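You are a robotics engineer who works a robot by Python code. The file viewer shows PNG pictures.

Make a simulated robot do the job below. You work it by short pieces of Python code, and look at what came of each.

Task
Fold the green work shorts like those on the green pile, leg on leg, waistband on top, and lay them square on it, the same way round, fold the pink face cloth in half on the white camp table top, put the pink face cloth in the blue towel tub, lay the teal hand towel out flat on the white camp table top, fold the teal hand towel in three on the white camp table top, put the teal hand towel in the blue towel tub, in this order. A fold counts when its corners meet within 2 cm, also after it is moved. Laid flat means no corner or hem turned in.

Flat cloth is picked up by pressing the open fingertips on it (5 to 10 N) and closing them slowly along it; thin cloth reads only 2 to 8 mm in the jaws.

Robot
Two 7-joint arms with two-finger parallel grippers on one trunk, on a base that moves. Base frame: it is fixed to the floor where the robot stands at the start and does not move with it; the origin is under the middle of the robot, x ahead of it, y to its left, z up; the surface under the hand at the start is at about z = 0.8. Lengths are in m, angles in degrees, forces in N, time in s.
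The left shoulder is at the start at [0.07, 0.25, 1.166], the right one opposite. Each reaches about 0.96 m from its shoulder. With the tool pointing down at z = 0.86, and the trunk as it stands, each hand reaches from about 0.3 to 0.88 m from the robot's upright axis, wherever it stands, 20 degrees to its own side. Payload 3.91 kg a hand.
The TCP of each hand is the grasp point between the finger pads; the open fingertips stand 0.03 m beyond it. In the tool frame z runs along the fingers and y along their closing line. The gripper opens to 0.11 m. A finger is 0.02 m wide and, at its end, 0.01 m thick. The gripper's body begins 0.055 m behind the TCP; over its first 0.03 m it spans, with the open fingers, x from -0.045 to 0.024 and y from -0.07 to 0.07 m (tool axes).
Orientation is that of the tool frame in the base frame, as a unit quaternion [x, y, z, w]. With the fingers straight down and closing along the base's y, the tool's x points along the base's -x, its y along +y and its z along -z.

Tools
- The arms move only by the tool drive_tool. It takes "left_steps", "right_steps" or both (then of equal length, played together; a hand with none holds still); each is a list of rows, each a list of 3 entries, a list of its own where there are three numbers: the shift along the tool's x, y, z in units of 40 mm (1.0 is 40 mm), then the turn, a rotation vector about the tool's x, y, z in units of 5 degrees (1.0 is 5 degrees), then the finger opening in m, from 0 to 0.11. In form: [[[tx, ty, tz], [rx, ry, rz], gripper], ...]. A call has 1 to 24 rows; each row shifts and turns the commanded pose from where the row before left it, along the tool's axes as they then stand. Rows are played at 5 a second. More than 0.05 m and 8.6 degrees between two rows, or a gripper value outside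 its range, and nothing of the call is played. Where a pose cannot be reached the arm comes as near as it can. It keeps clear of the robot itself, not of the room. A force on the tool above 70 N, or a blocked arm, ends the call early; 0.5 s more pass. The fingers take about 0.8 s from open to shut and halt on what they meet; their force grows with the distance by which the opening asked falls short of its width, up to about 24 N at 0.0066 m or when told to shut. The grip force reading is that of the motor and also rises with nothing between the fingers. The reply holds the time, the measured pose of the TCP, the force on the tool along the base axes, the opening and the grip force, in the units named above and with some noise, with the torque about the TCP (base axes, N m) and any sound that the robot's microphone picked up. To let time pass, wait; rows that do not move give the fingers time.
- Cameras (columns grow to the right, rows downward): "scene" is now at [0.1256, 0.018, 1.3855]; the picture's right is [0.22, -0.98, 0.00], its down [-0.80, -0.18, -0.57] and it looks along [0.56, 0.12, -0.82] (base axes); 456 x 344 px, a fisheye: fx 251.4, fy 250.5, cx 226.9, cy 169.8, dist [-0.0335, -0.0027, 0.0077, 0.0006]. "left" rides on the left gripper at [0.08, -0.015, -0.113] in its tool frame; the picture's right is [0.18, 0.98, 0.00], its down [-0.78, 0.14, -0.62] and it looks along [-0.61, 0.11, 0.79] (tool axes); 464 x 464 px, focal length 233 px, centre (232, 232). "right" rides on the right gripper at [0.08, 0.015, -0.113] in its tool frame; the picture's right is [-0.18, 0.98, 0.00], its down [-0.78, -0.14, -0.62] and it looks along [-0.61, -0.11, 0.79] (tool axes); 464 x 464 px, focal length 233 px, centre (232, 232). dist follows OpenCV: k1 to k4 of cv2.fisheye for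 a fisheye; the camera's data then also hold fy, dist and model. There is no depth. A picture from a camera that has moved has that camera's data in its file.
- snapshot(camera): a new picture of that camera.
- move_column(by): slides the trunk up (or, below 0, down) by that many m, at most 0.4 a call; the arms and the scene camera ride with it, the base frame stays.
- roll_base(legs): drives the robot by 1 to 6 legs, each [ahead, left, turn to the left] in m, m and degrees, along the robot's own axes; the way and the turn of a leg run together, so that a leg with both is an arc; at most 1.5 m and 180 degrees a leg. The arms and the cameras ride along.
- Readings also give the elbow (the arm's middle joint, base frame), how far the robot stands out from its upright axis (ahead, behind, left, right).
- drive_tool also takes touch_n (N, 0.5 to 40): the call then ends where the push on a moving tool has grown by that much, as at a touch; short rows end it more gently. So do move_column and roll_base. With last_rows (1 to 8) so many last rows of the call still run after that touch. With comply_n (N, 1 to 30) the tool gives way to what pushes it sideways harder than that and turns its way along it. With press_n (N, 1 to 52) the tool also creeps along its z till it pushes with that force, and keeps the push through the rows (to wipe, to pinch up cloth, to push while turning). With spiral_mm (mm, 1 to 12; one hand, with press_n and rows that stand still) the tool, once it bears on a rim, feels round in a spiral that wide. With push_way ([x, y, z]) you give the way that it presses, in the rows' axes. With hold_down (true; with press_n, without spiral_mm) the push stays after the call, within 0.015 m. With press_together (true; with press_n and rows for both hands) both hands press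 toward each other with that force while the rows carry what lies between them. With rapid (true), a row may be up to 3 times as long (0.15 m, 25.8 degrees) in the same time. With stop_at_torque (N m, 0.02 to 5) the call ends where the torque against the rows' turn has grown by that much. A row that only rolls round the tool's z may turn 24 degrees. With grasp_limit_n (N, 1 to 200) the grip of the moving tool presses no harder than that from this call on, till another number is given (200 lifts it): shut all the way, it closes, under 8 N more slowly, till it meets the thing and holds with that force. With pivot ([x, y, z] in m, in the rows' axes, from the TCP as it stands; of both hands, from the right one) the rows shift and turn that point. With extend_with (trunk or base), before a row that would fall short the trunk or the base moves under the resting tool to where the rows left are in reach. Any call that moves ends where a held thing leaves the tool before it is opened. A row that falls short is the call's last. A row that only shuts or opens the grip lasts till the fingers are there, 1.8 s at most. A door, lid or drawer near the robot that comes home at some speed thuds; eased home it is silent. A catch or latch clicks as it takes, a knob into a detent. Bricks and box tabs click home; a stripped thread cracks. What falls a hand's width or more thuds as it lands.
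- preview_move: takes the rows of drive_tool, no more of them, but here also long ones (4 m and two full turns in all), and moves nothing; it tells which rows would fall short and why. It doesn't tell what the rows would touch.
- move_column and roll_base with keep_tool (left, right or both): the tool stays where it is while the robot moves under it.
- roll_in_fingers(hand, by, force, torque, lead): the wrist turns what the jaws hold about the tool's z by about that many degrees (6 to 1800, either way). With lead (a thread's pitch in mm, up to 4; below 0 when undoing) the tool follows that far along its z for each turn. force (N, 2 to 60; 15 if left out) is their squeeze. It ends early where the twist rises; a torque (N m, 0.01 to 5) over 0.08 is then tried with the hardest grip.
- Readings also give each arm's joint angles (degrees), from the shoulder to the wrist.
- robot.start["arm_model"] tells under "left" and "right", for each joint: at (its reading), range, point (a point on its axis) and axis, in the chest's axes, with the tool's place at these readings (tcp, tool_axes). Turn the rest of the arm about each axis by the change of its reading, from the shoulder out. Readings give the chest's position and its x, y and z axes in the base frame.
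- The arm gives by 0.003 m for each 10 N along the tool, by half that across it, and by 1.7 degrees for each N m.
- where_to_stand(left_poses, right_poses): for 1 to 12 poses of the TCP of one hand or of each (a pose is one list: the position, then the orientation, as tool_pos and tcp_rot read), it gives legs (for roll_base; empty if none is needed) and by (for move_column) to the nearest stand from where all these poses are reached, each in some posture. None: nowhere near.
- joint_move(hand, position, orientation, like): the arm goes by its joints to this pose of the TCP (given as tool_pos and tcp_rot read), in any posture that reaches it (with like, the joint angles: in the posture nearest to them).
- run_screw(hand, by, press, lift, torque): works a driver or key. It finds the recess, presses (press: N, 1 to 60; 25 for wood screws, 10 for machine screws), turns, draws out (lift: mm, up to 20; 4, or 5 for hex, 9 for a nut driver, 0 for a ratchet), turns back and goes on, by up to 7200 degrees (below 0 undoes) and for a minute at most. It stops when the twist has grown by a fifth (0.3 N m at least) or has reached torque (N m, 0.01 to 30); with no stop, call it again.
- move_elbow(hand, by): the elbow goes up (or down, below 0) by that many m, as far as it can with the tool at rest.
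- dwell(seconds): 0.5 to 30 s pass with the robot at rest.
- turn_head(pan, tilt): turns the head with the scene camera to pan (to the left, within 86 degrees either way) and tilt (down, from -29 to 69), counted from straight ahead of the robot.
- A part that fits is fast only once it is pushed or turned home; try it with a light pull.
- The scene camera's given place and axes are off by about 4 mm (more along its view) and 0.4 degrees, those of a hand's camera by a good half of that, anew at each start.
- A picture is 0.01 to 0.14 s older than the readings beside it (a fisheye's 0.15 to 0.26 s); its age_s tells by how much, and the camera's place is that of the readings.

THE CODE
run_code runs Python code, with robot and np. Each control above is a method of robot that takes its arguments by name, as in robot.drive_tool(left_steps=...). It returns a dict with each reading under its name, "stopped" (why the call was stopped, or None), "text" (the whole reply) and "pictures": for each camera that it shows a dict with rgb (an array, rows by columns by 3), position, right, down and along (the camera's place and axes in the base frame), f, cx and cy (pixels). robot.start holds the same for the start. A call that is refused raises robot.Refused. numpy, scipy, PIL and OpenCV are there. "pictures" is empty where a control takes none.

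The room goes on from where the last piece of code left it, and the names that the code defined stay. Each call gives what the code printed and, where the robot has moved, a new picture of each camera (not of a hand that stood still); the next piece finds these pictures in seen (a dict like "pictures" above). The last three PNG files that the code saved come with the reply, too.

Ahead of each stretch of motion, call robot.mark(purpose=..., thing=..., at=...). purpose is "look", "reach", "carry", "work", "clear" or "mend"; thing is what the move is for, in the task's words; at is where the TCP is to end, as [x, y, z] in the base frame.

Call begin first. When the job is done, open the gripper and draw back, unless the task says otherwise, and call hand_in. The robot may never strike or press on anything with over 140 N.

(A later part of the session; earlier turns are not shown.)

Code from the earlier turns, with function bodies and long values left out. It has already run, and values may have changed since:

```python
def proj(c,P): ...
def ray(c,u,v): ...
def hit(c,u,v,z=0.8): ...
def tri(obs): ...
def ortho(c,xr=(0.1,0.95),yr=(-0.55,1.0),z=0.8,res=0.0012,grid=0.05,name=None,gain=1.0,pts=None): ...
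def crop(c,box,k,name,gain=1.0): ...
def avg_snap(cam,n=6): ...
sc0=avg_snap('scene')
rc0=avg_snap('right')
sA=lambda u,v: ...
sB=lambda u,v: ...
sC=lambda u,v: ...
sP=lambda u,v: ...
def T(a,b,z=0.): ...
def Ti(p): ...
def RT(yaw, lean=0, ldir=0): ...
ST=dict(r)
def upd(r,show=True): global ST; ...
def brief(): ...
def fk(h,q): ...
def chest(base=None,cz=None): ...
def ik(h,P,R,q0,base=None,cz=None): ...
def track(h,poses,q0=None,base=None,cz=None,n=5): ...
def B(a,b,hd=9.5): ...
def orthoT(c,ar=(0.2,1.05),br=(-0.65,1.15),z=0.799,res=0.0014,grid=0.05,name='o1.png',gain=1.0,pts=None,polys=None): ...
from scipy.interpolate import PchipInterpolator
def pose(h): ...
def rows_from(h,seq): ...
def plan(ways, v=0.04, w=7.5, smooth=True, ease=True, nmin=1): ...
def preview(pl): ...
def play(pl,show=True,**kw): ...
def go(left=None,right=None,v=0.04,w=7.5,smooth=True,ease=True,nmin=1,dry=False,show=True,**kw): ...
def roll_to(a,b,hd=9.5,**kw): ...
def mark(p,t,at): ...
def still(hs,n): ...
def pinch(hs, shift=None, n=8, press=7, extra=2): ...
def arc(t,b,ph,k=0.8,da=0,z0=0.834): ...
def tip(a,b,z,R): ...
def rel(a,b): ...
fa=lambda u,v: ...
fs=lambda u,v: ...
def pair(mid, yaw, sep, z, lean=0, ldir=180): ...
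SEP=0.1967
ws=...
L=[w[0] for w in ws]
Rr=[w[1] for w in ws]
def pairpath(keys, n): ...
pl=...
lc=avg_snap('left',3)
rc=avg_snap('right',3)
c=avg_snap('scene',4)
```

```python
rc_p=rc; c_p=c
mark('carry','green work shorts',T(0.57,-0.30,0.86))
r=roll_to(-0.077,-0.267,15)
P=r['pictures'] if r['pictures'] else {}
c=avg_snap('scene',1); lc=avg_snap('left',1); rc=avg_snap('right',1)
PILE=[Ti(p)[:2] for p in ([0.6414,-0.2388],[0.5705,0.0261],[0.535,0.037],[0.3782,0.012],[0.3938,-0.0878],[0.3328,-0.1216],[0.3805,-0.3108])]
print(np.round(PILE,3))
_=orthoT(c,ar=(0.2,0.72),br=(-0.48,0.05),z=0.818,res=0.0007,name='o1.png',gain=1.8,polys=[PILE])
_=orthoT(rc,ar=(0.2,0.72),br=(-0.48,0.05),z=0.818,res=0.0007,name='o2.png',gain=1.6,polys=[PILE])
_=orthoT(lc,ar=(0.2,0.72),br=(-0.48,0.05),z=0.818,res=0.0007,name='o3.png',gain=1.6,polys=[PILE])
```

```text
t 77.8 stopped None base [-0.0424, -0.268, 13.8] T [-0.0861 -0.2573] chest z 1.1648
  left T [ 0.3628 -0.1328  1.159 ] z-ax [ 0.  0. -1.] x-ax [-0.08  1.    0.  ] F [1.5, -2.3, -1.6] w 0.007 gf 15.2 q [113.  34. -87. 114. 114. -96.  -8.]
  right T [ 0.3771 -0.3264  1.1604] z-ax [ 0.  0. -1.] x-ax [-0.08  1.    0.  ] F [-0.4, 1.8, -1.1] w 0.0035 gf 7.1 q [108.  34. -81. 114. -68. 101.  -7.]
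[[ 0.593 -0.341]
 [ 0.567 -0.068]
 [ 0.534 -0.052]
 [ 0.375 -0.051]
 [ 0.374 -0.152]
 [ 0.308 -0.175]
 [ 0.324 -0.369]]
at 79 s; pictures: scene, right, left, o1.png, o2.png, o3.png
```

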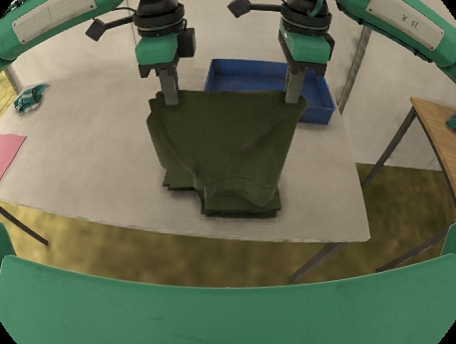

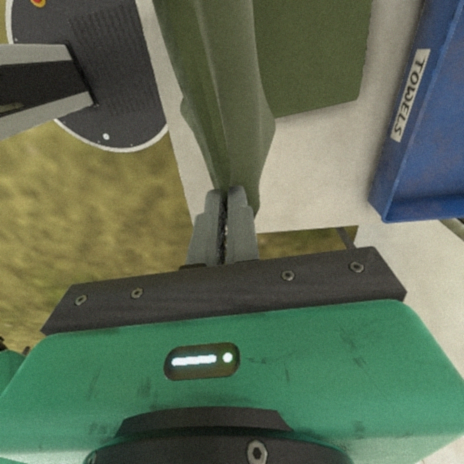

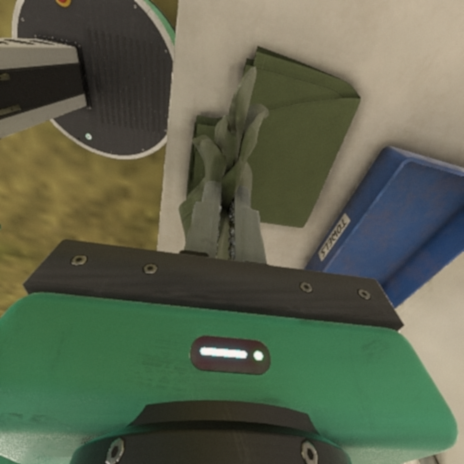

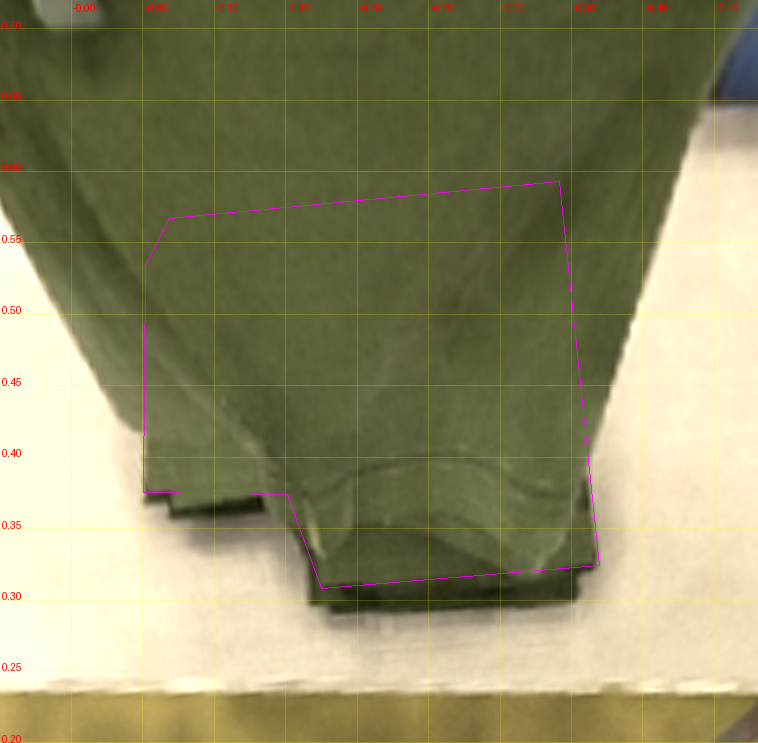

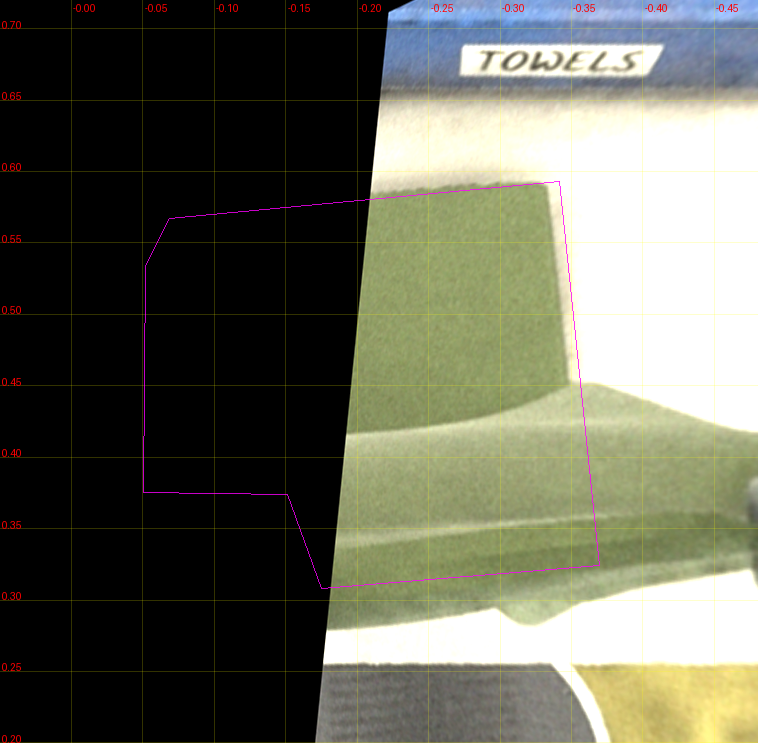

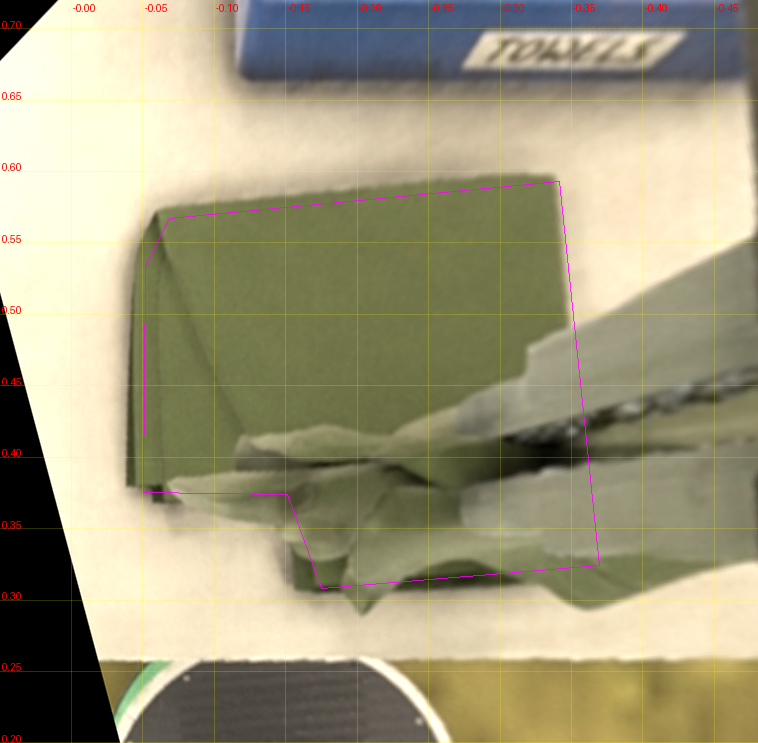

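```python
crop(lc,(360,130,464,220),6,'a.png',gain=1.4); crop(rc,(350,170,464,240),6,'b.png',gain=1.4); crop(rc_p,(260,90,464,200),5,'c.png',gain=1.4)
U=np.array([np.cos(np.radians(5)),np.sin(np.radians(5))]); M0=np.array([0.583,-0.2005])
def laypath(keys,n,M0,U,yaw,sep,z0):
    # keys: [s,u,h,lean] for the fingertips
    K=np.array(keys,float); f=PchipInterpolator(K[:,0],K[:,1:]); wt=np.ones(n); wt[0]=wt[-1]=0.5
    ts=K[0,0]+np.cumsum(wt)/wt.sum()*(K[-1,0]-K[0,0]); out={'left':[],'right':[]}; ld=np.degrees(np.arctan2(-U[1],-U[0]))
    for u,h,l in f(np.minimum(ts,K[-1,0])):
        w=pair(M0+U*u,yaw,sep,z0+h,l,ld)
        for hh,x in zip(('left','right'),w): out[hh].append((x[0]+0.03*x[1].apply([0,0,-1]),x[1],0))
    return out
SEP=0.194
w0=pair(M0+U*-0.33,-85,SEP,0.82+0.295+0.03)
pl0=plan({'left':[w0[0]],'right':[w0[1]]},v=0.02)
pl1=laypath([[0,-0.33,0.295,0],[2,-0.30,0.262,0],[7,-0.21,0.178,4],[12,-0.11,0.10,14],[15,-0.05,0.05,21],[17,-0.02,0.022,24]],21,M0,U,-85,SEP,0.82)
preview({h:pl0[h]+pl1[h] for h in pl0})
```

```text
rows 28 every row is in reach
at 80 s; pictures: scene, a.png, b.png, c.png
```

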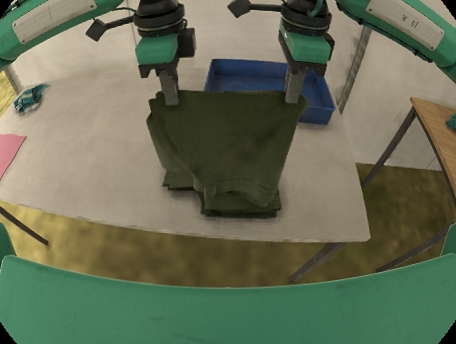

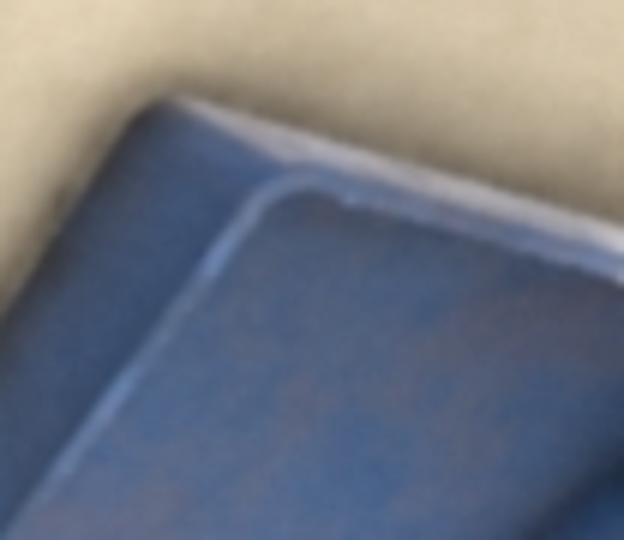

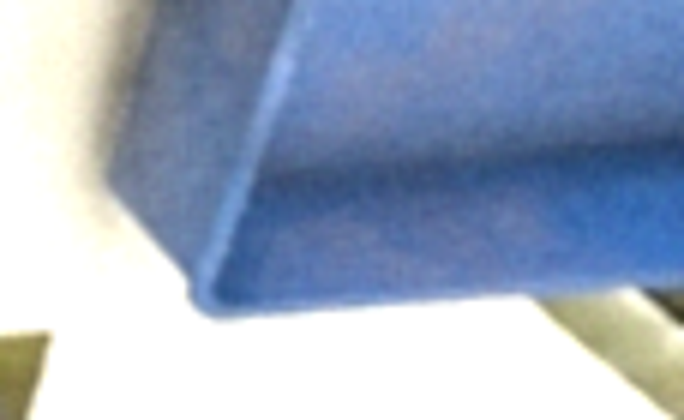

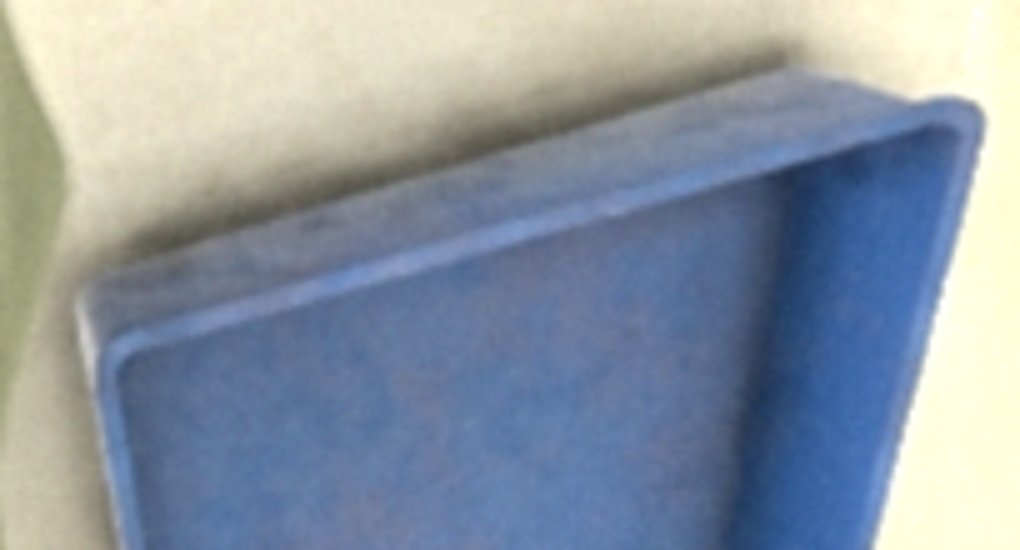

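```python
p,e=tri([(lc,360+288/6-.5,130+182/6-.5),(rc_p,260+118/5-.5,90+345/5-.5),(rc0,20+962/4.5-.5,160+138/4.5-.5),(sc0,255+163/7-.5,60+437/7-.5)]); print('NL',Ti(p),e)
p,e=tri([(rc,350+205/6-.5,170+302/6-.5),(rc0,20+85/4.5-.5,160+418/4.5-.5),(sc0,255+990/7-.5,60+517/7-.5)]); print('NR',Ti(p),e)
p,e=tri([(rc_p,260+965/5-.5,90+112/5-.5),(sc0,255+116/7-.5,60+98/7-.5)]); print('FL',Ti(p),e)
print('base NL',Ti(hit(lc,360+160/6,130+98/6,0.8)),Ti(hit(rc_p,260+80/5,90+290/5,0.8)),'base FL',Ti(hit(rc_p,260+790/5,90+65/5,0.8)),'base NR',Ti(hit(rc,350+105/6,170+180/6,0.8)))
```

```text
NL [ 0.6763 -0.1235  0.8701] [array([-4.3,  0.3]), array([1.6, 1.8]), array([ 1. , -0.9]), array([-1.4, -1.3])]
NR [ 0.6728 -0.5594  0.874 ] [array([-0.5,  1.8]), array([ 0.1, -1. ]), array([-0.9, -0.5])]
FL [ 0.9442 -0.1262  0.8666] [array([0.6, 1.3]), array([-0.5,  0.3])]
base NL [ 0.6829 -0.1201  0.8   ] [ 0.6713 -0.1238  0.8   ] base FL [ 0.9304 -0.1183  0.8   ] base NR [ 0.6714 -0.5501  0.8   ]
at 80 s; pictures: none, as the robot has not moved
```

```python
mark('carry','green work shorts',pl1['right'][-1][0])
r=play({h:pl0[h]+pl1[h][:11] for h in pl0})
c=avg_snap('scene',1); lc=avg_snap('left',1)
crop(c,(130,90,320,245),6,'c.png',gain=2.4); crop(lc,(80,0,340,260),4,'a.png',gain=1.9)
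```

```text
t 85.0 stopped None base [-0.0423, -0.2679, 13.8] T [-0.0859 -0.2572] chest z 1.1655
  left T [ 0.4069 -0.1168  0.9966] z-ax [-0.12 -0.01 -0.99] x-ax [-0.09  1.   -0.  ] F [1.5, -2.7, -0.4] w 0.007 gf 15.0 q [ 98.  34. -97. 110. 102. -87. -15.]
  right T [ 0.4236 -0.3112  0.9974] z-ax [-0.12 -0.01 -0.99] x-ax [-0.09  1.   -0.  ] F [-0.6, 2.9, -0.6] w 0.0035 gf 7.1 q [ 94.  32. -92. 108. -80.  91. -14.]
  >> left joints allow a turn about the tool's z of: [160.0, -190.0] | right joints allow a turn about the tool's z of: [190.0, -160.0]
at 85 s; pictures: scene, right, left, c.png, a.png
```

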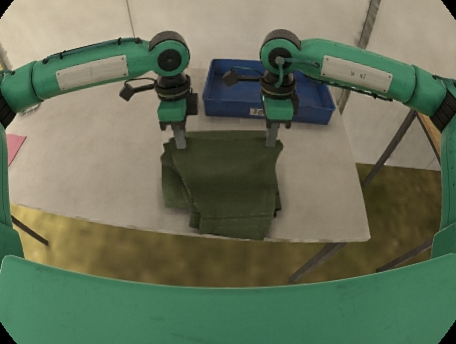

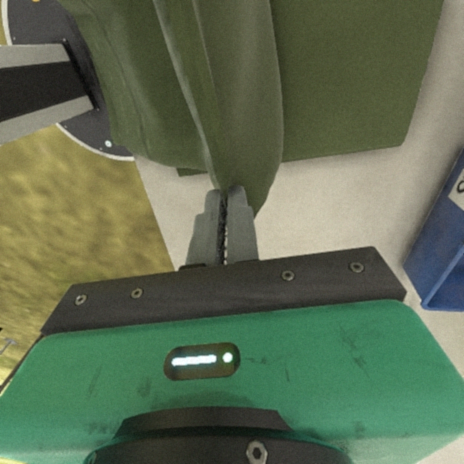

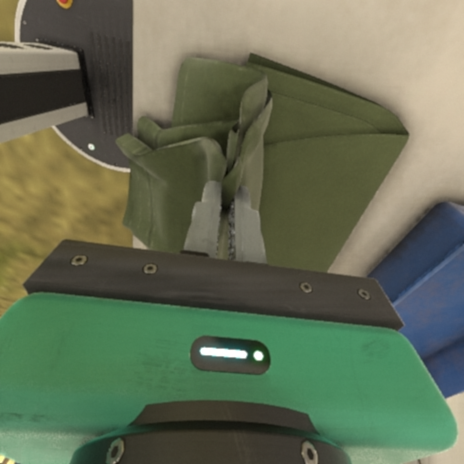

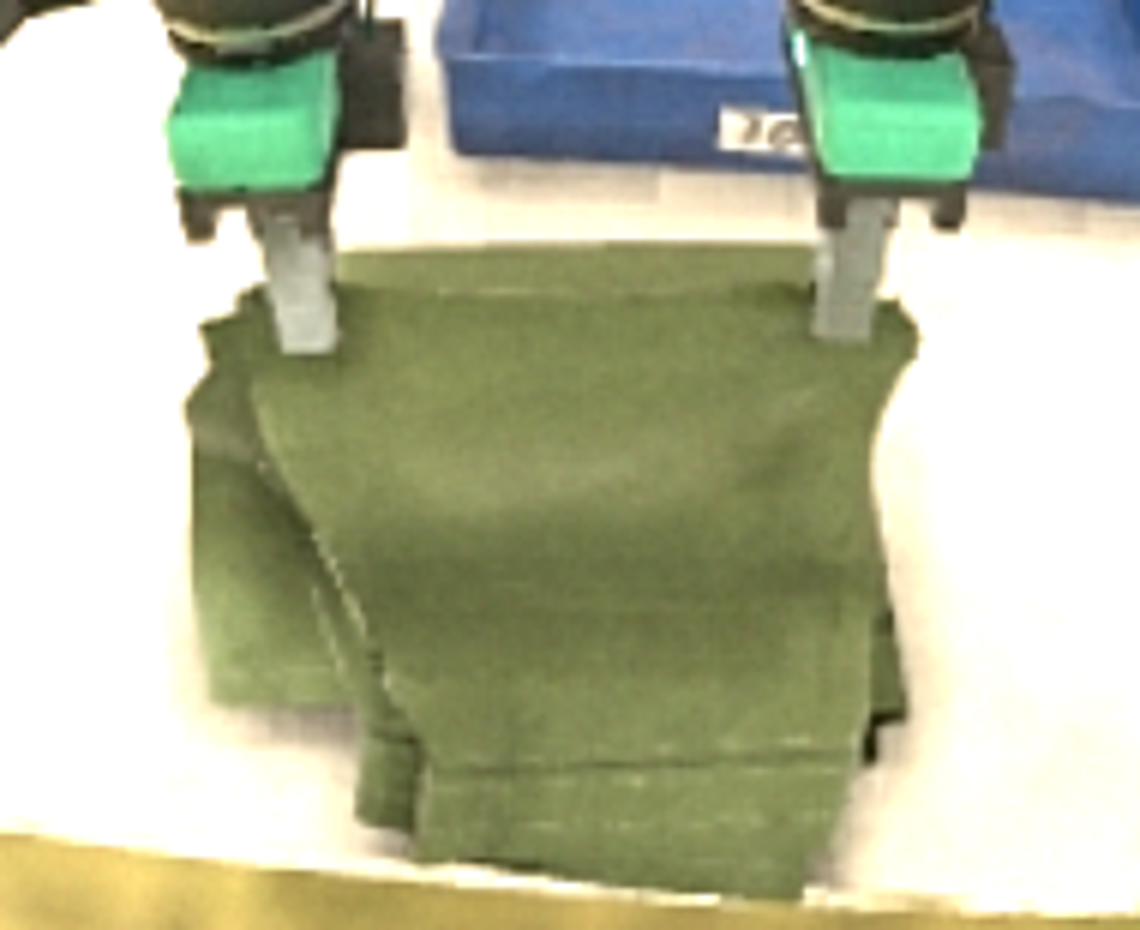

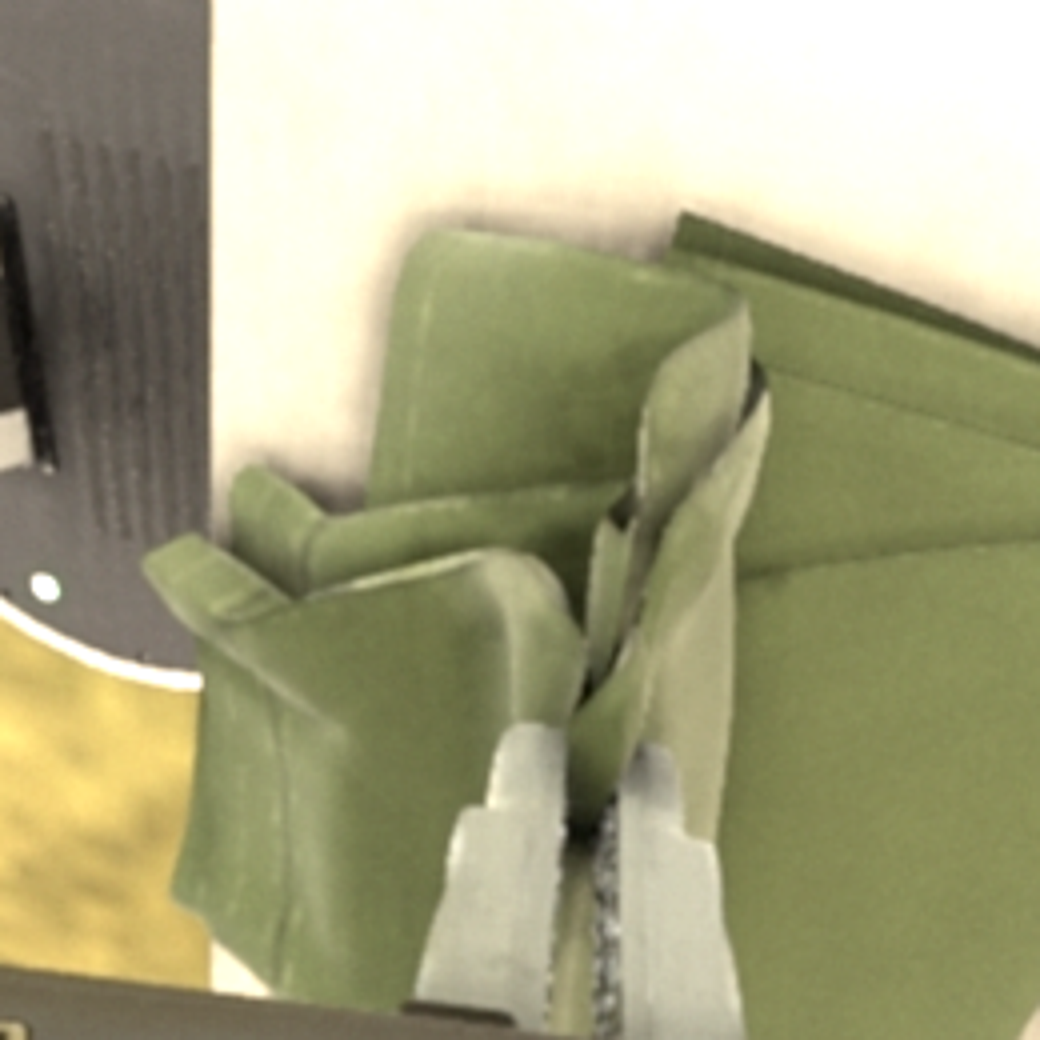

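```python
r=play({h:pl1[h][11:] for h in pl0})
c=avg_snap('scene',2); lc=avg_snap('left',2); rc=avg_snap('right',2)
PILE2=[(p[0]+0.003,p[1]+0.006) for p in PILE]
_=orthoT(c,ar=(0.2,0.72),br=(-0.48,0.05),z=0.83,res=0.0007,name='o1.png',gain=2,polys=[PILE])
crop(lc,(0,40,340,270),3.5,'a.png',gain=1.9);crop(rc,(0,40,340,270),3.5,'b.png',gain=1.9)
```

```text
t 88.0 stopped None base [-0.0424, -0.2679, 13.8] T [-0.086  -0.2572] chest z 1.1641
  left T [ 0.5659 -0.1056  0.8715] z-ax [-0.42 -0.04 -0.91] x-ax [-0.09  1.   -0.  ] F [-2.9, -2.2, 7.9] w 0.0082 gf 17.4 q [ 84.  15. -99.  58. 108. -96. -48.]
  right T [ 0.5823 -0.298   0.8709] z-ax [-0.41 -0.04 -0.91] x-ax [-0.09  1.   -0.  ] F [-3.6, 0.7, 5.2] w 0.0035 gf 24.1 q [ 82.  13. -95.  56. -76.  98. -48.]
  >> left joints allow a turn about the tool's z of: [120.0, -230.0] | right joints allow a turn about the tool's z of: [220.0, -120.0]
at 88 s; pictures: scene, right, left, o1.png, a.png, b.png
```

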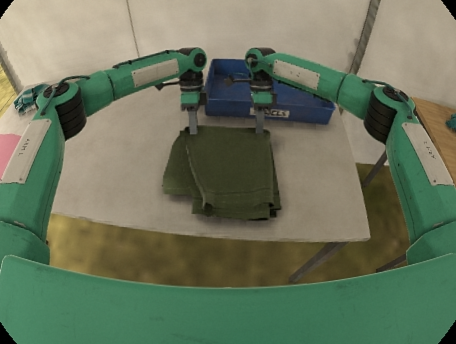

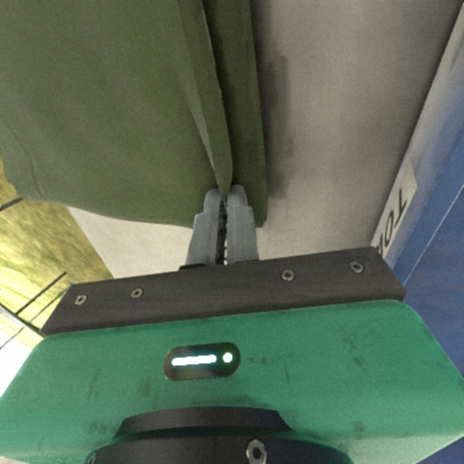

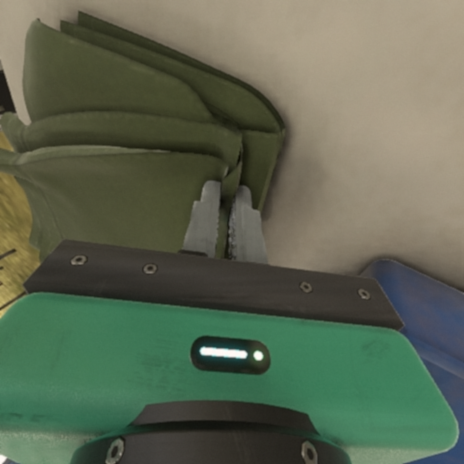

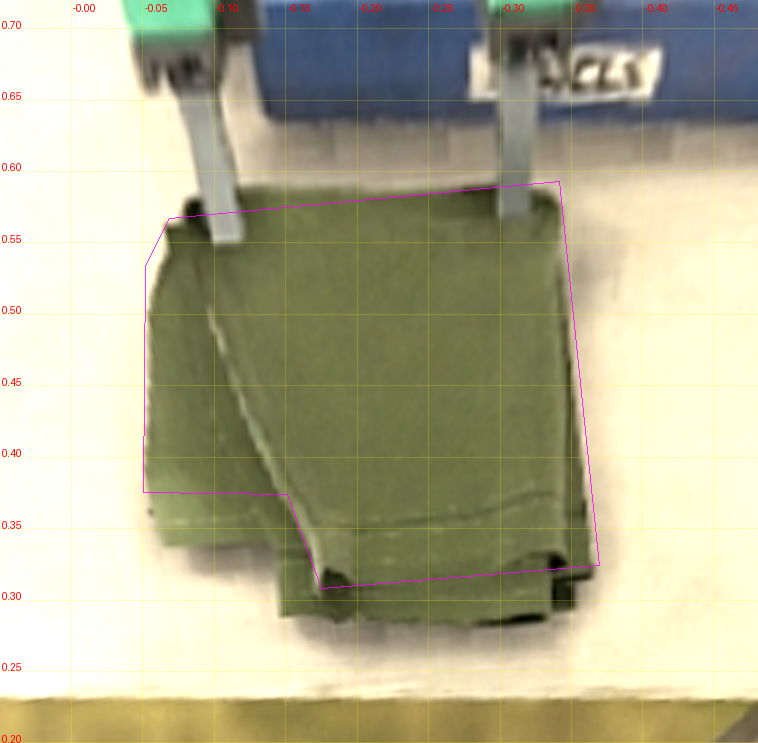

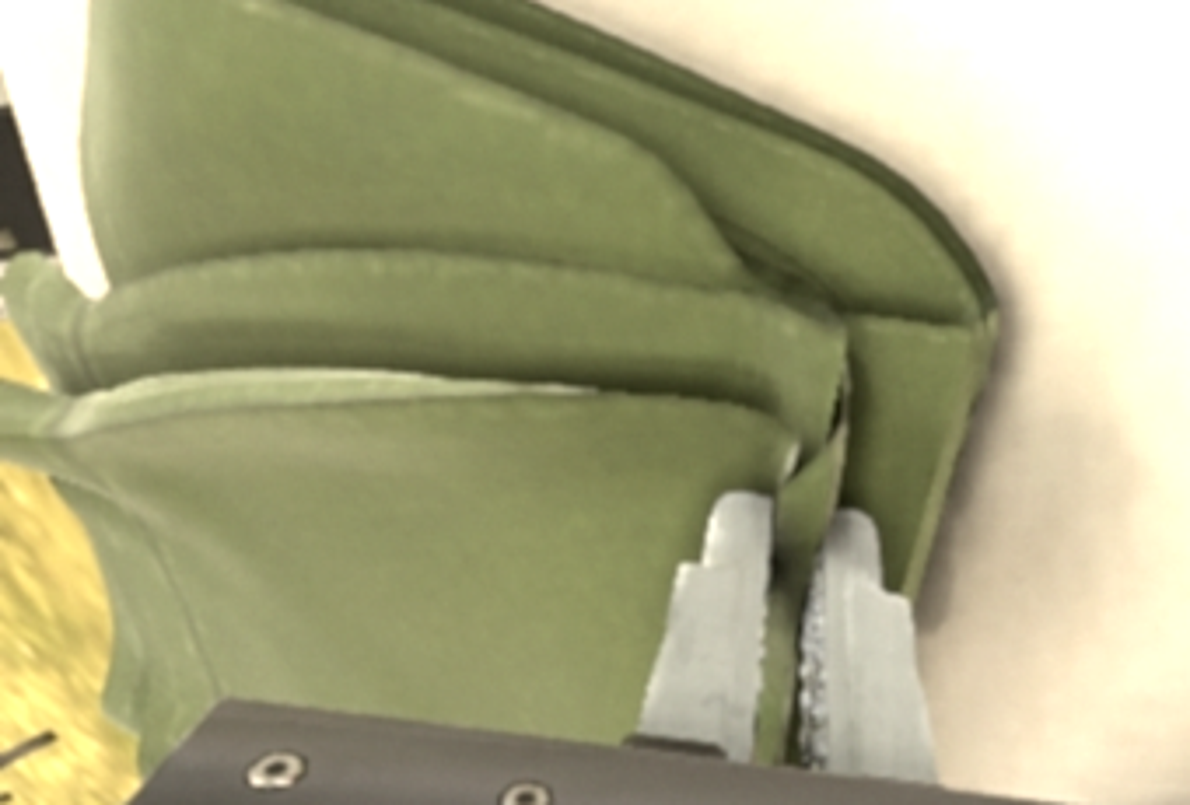

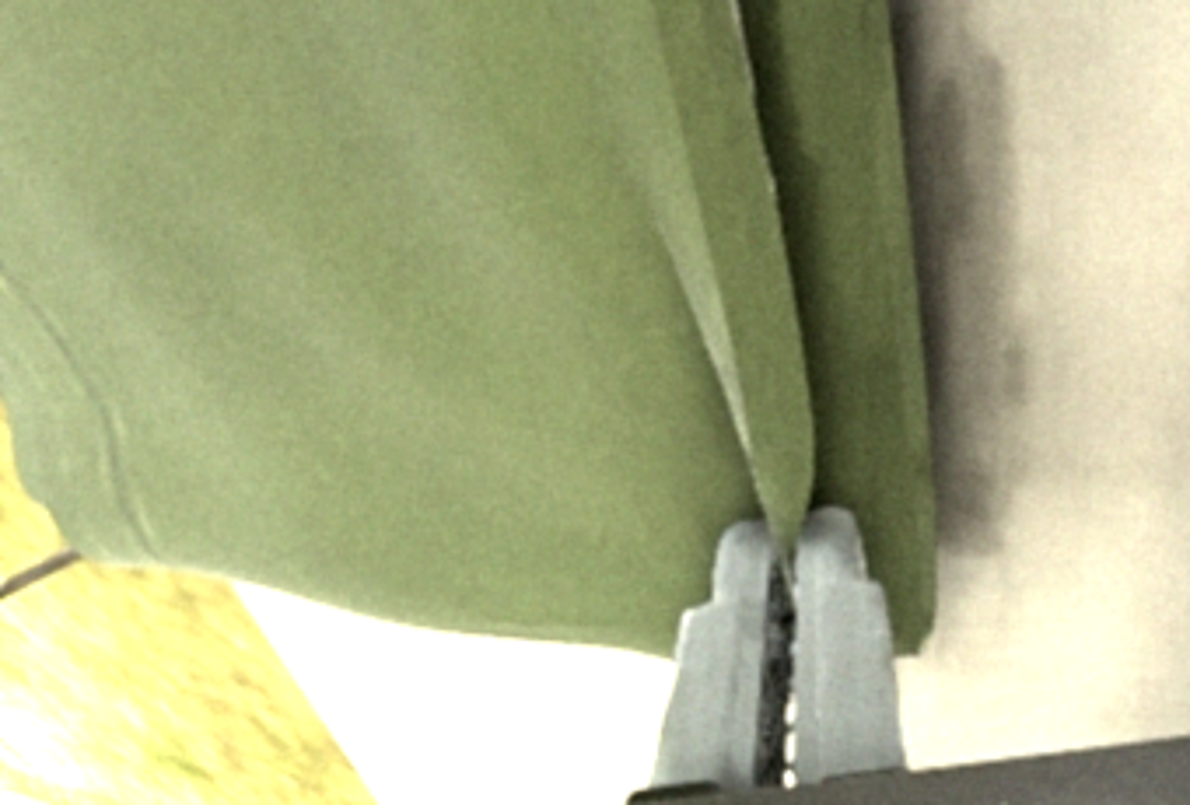

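```python
for h in ('left','right'): print(h,Ti(ST[h+'_contact_force']),Ti(ST[h+'_torque']))
crop(c,(140,50,345,235),6,'c.png',gain=2.0)
_=orthoT(lc,ar=(0.25,0.72),br=(-0.3,0.05),z=0.82,res=0.0006,name='o3.png',gain=1.8,polys=[PILE2])
```

```text
left [-3.2233 -1.6912  7.9   ] [0.0283 0.4718 0.    ]
right [-3.4351  1.2846  5.2   ] [ 0.0889  0.2285 -0.01  ]
at 88 s; pictures: c.png, o3.png
```

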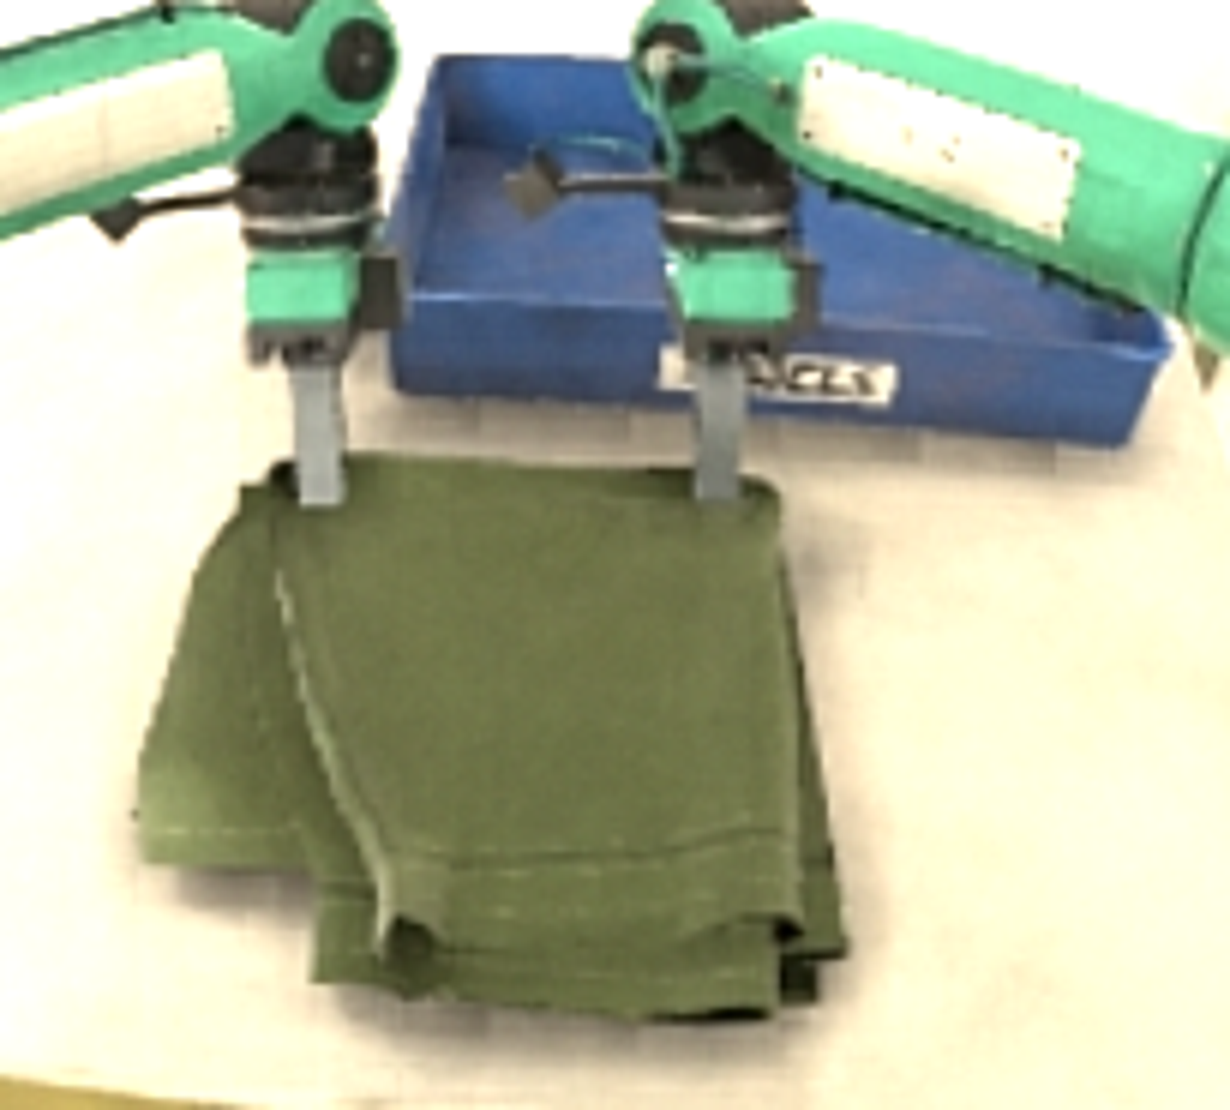

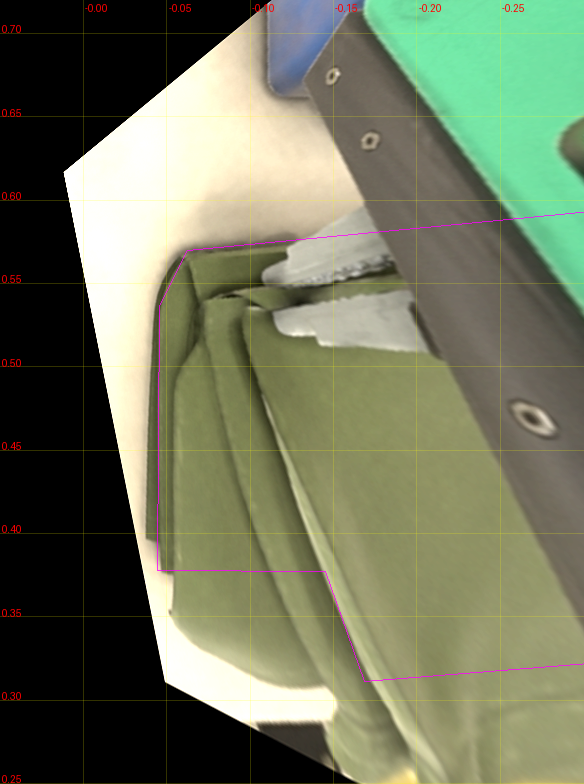

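```python
mark('clear','green work shorts',T(0.50,-0.06,0.92))
Ra=RT(-85,18,185); Rb=RT(-85,8,185)
go([(tip(0.557,-0.106,0.853,Ra),Ra,0.028),(tip(0.56,-0.10,0.885,Rb),Rb,0.032),(T(0.49,-0.065,0.93),RT(-85),0.03)],v=0.018,w=5)
c=avg_snap('scene',3); lc=avg_snap('left',4)
_=orthoT(lc,ar=(0.26,0.64),br=(-0.22,0.0),z=0.83,res=0.0004,grid=0.02,name='o3.png',gain=1.8,polys=[PILE2])
crop(lc,(20,40,420,260),3.2,'a.png',gain=1.9)
crop(c,(140,100,300,235),7,'c.png',gain=2.2)
```

```text
t 90.3 stopped None base [-0.0423, -0.2679, 13.8] T [-0.0859 -0.2572] chest z 1.1637
  left T [ 0.49   -0.0644  0.9265] z-ax [ 0.01  0.   -1.  ] x-ax [-0.09  1.    0.  ] F [1.0, -0.3, -0.1] w 0.0293 gf 0.1 q [  94.   36. -102.  100.   91.  -79.  -26.]
  right T [ 0.5831 -0.2979  0.871 ] z-ax [-0.41 -0.04 -0.91] x-ax [-0.09  1.   -0.  ] F [-3.2, 0.4, 5.4] w 0.0035 gf 23.8 q [ 82.  13. -95.  56. -76.  98. -48.]
  >> left joints allow a turn about the tool's z of: [140.0, -190.0]
at 90 s; pictures: scene, left, o3.png, a.png, c.png
```

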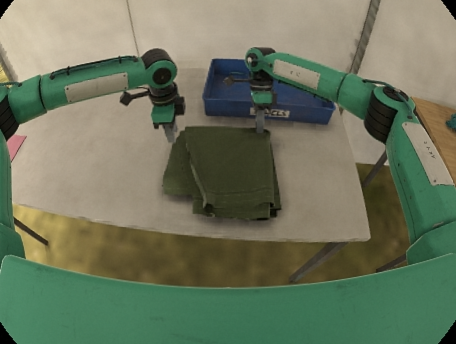

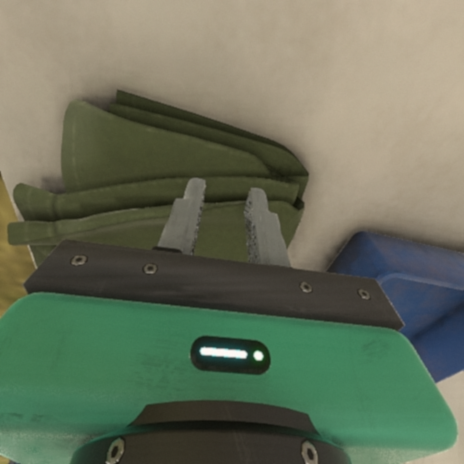

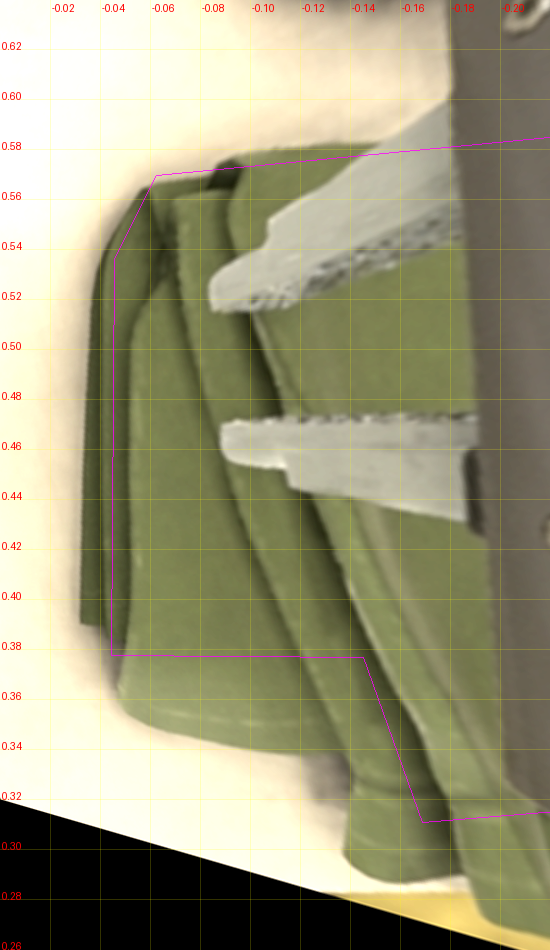

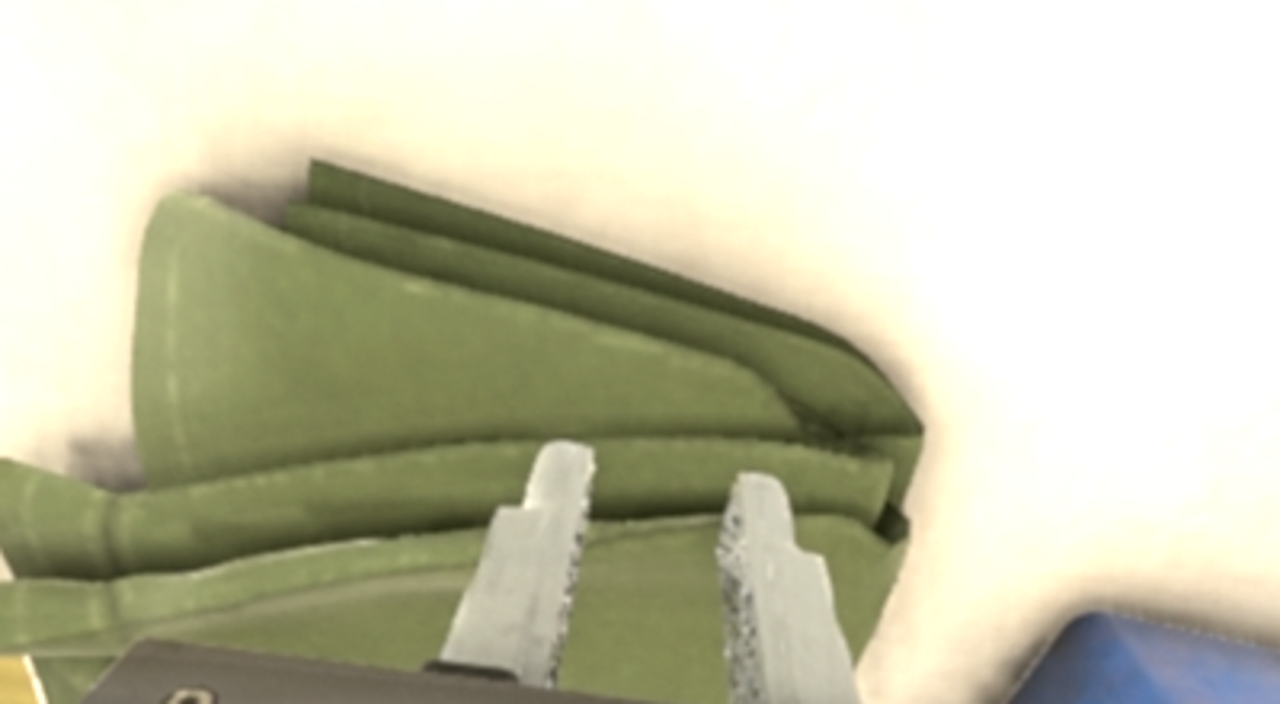

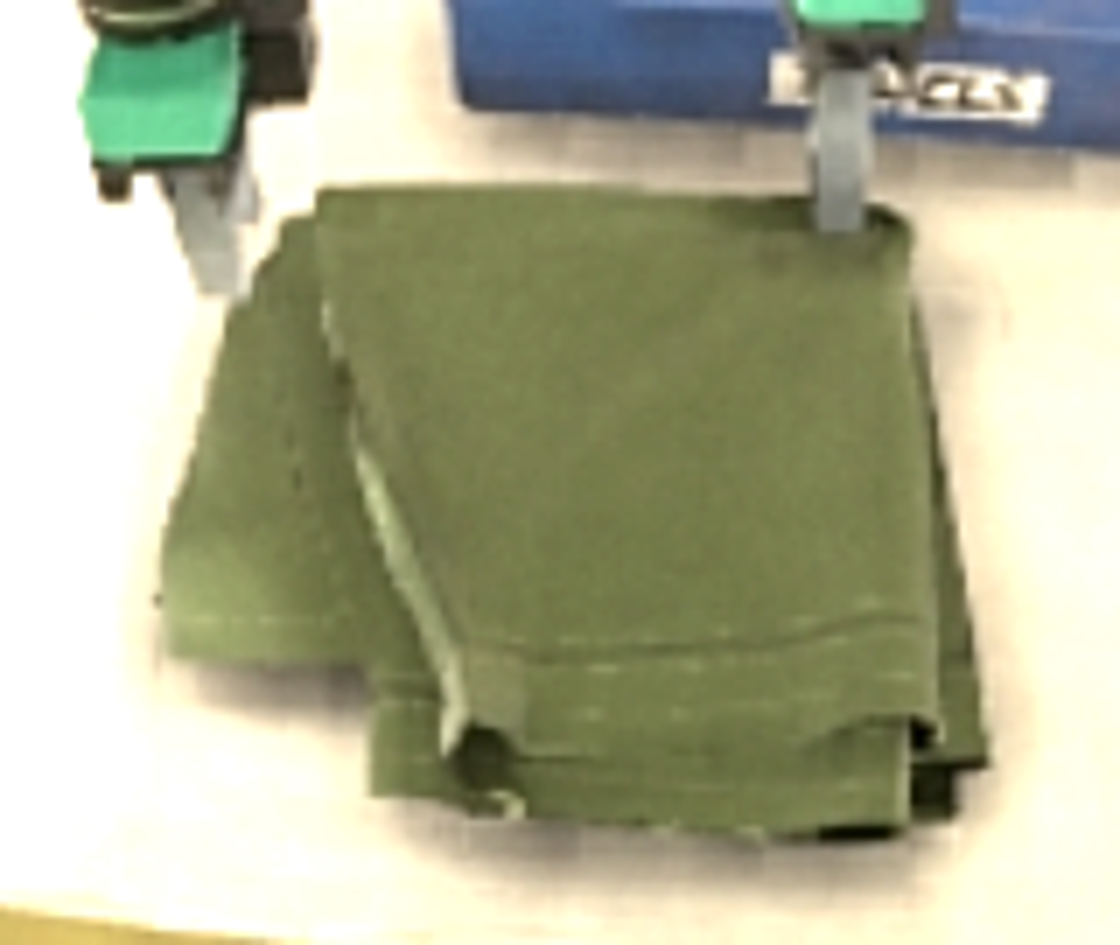

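```python
mark('mend','green work shorts',T(0.567,-0.068,0.862))
go([(T(0.545,-0.069,0.895),RT(-85),0.0),(T(0.547,-0.0695,0.872),RT(-85),0.0)],v=0.02)
lc=avg_snap('left',2); crop(lc,(100,80,340,260),4,'b.png',gain=1.9)
r=upd(robot.drive_tool(**still(('left',),7),press_n=4))
lc=avg_snap('left',3); crop(lc,(100,80,340,260),4,'a.png',gain=1.9)
```

```text
t 92.0 stopped None base [-0.0423, -0.2679, 13.8] T [-0.0859 -0.2572] chest z 1.1634
  left T [ 0.5477 -0.0695  0.8722] z-ax [ 0. -0. -1.] x-ax [-0.09  1.   -0.  ] F [0.6, -0.2, 0.1] w 0.0 gf 18.8 q [  89.   30. -103.   86.   90.  -76.  -33.]
  right T [ 0.583  -0.2978  0.8711] z-ax [-0.41 -0.04 -0.91] x-ax [-0.09  1.   -0.  ] F [-3.0, 0.1, 5.2] w 0.0035 gf 23.7 q [ 82.  13. -95.  56. -76.  98. -47.]
  >> left joints allow a turn about the tool's z of: [130.0, -200.0]
t 93.7 stopped None base [-0.0423, -0.2679, 13.8] T [-0.0859 -0.2572] chest z 1.1634
  left T [ 0.5474 -0.0692  0.8687] z-ax [ 0. -0. -1.] x-ax [-0.09  1.   -0.  ] F [0.6, -0.1, 3.9] w 0.0 gf 19.4 q [  88.   30. -103.   86.   90.  -76.  -33.]
  right T [ 0.5829 -0.2979  0.8711] z-ax [-0.41 -0.04 -0.91] x-ax [-0.08  1.   -0.  ] F [-2.8, 0.2, 5.2] w 0.0035 gf 24.2 q [ 82.  13. -95.  56. -76.  98. -48.]
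  >> left joints allow a turn about the tool's z of: [130.0, -200.0]
at 94 s; pictures: scene, left, b.png, a.png
```

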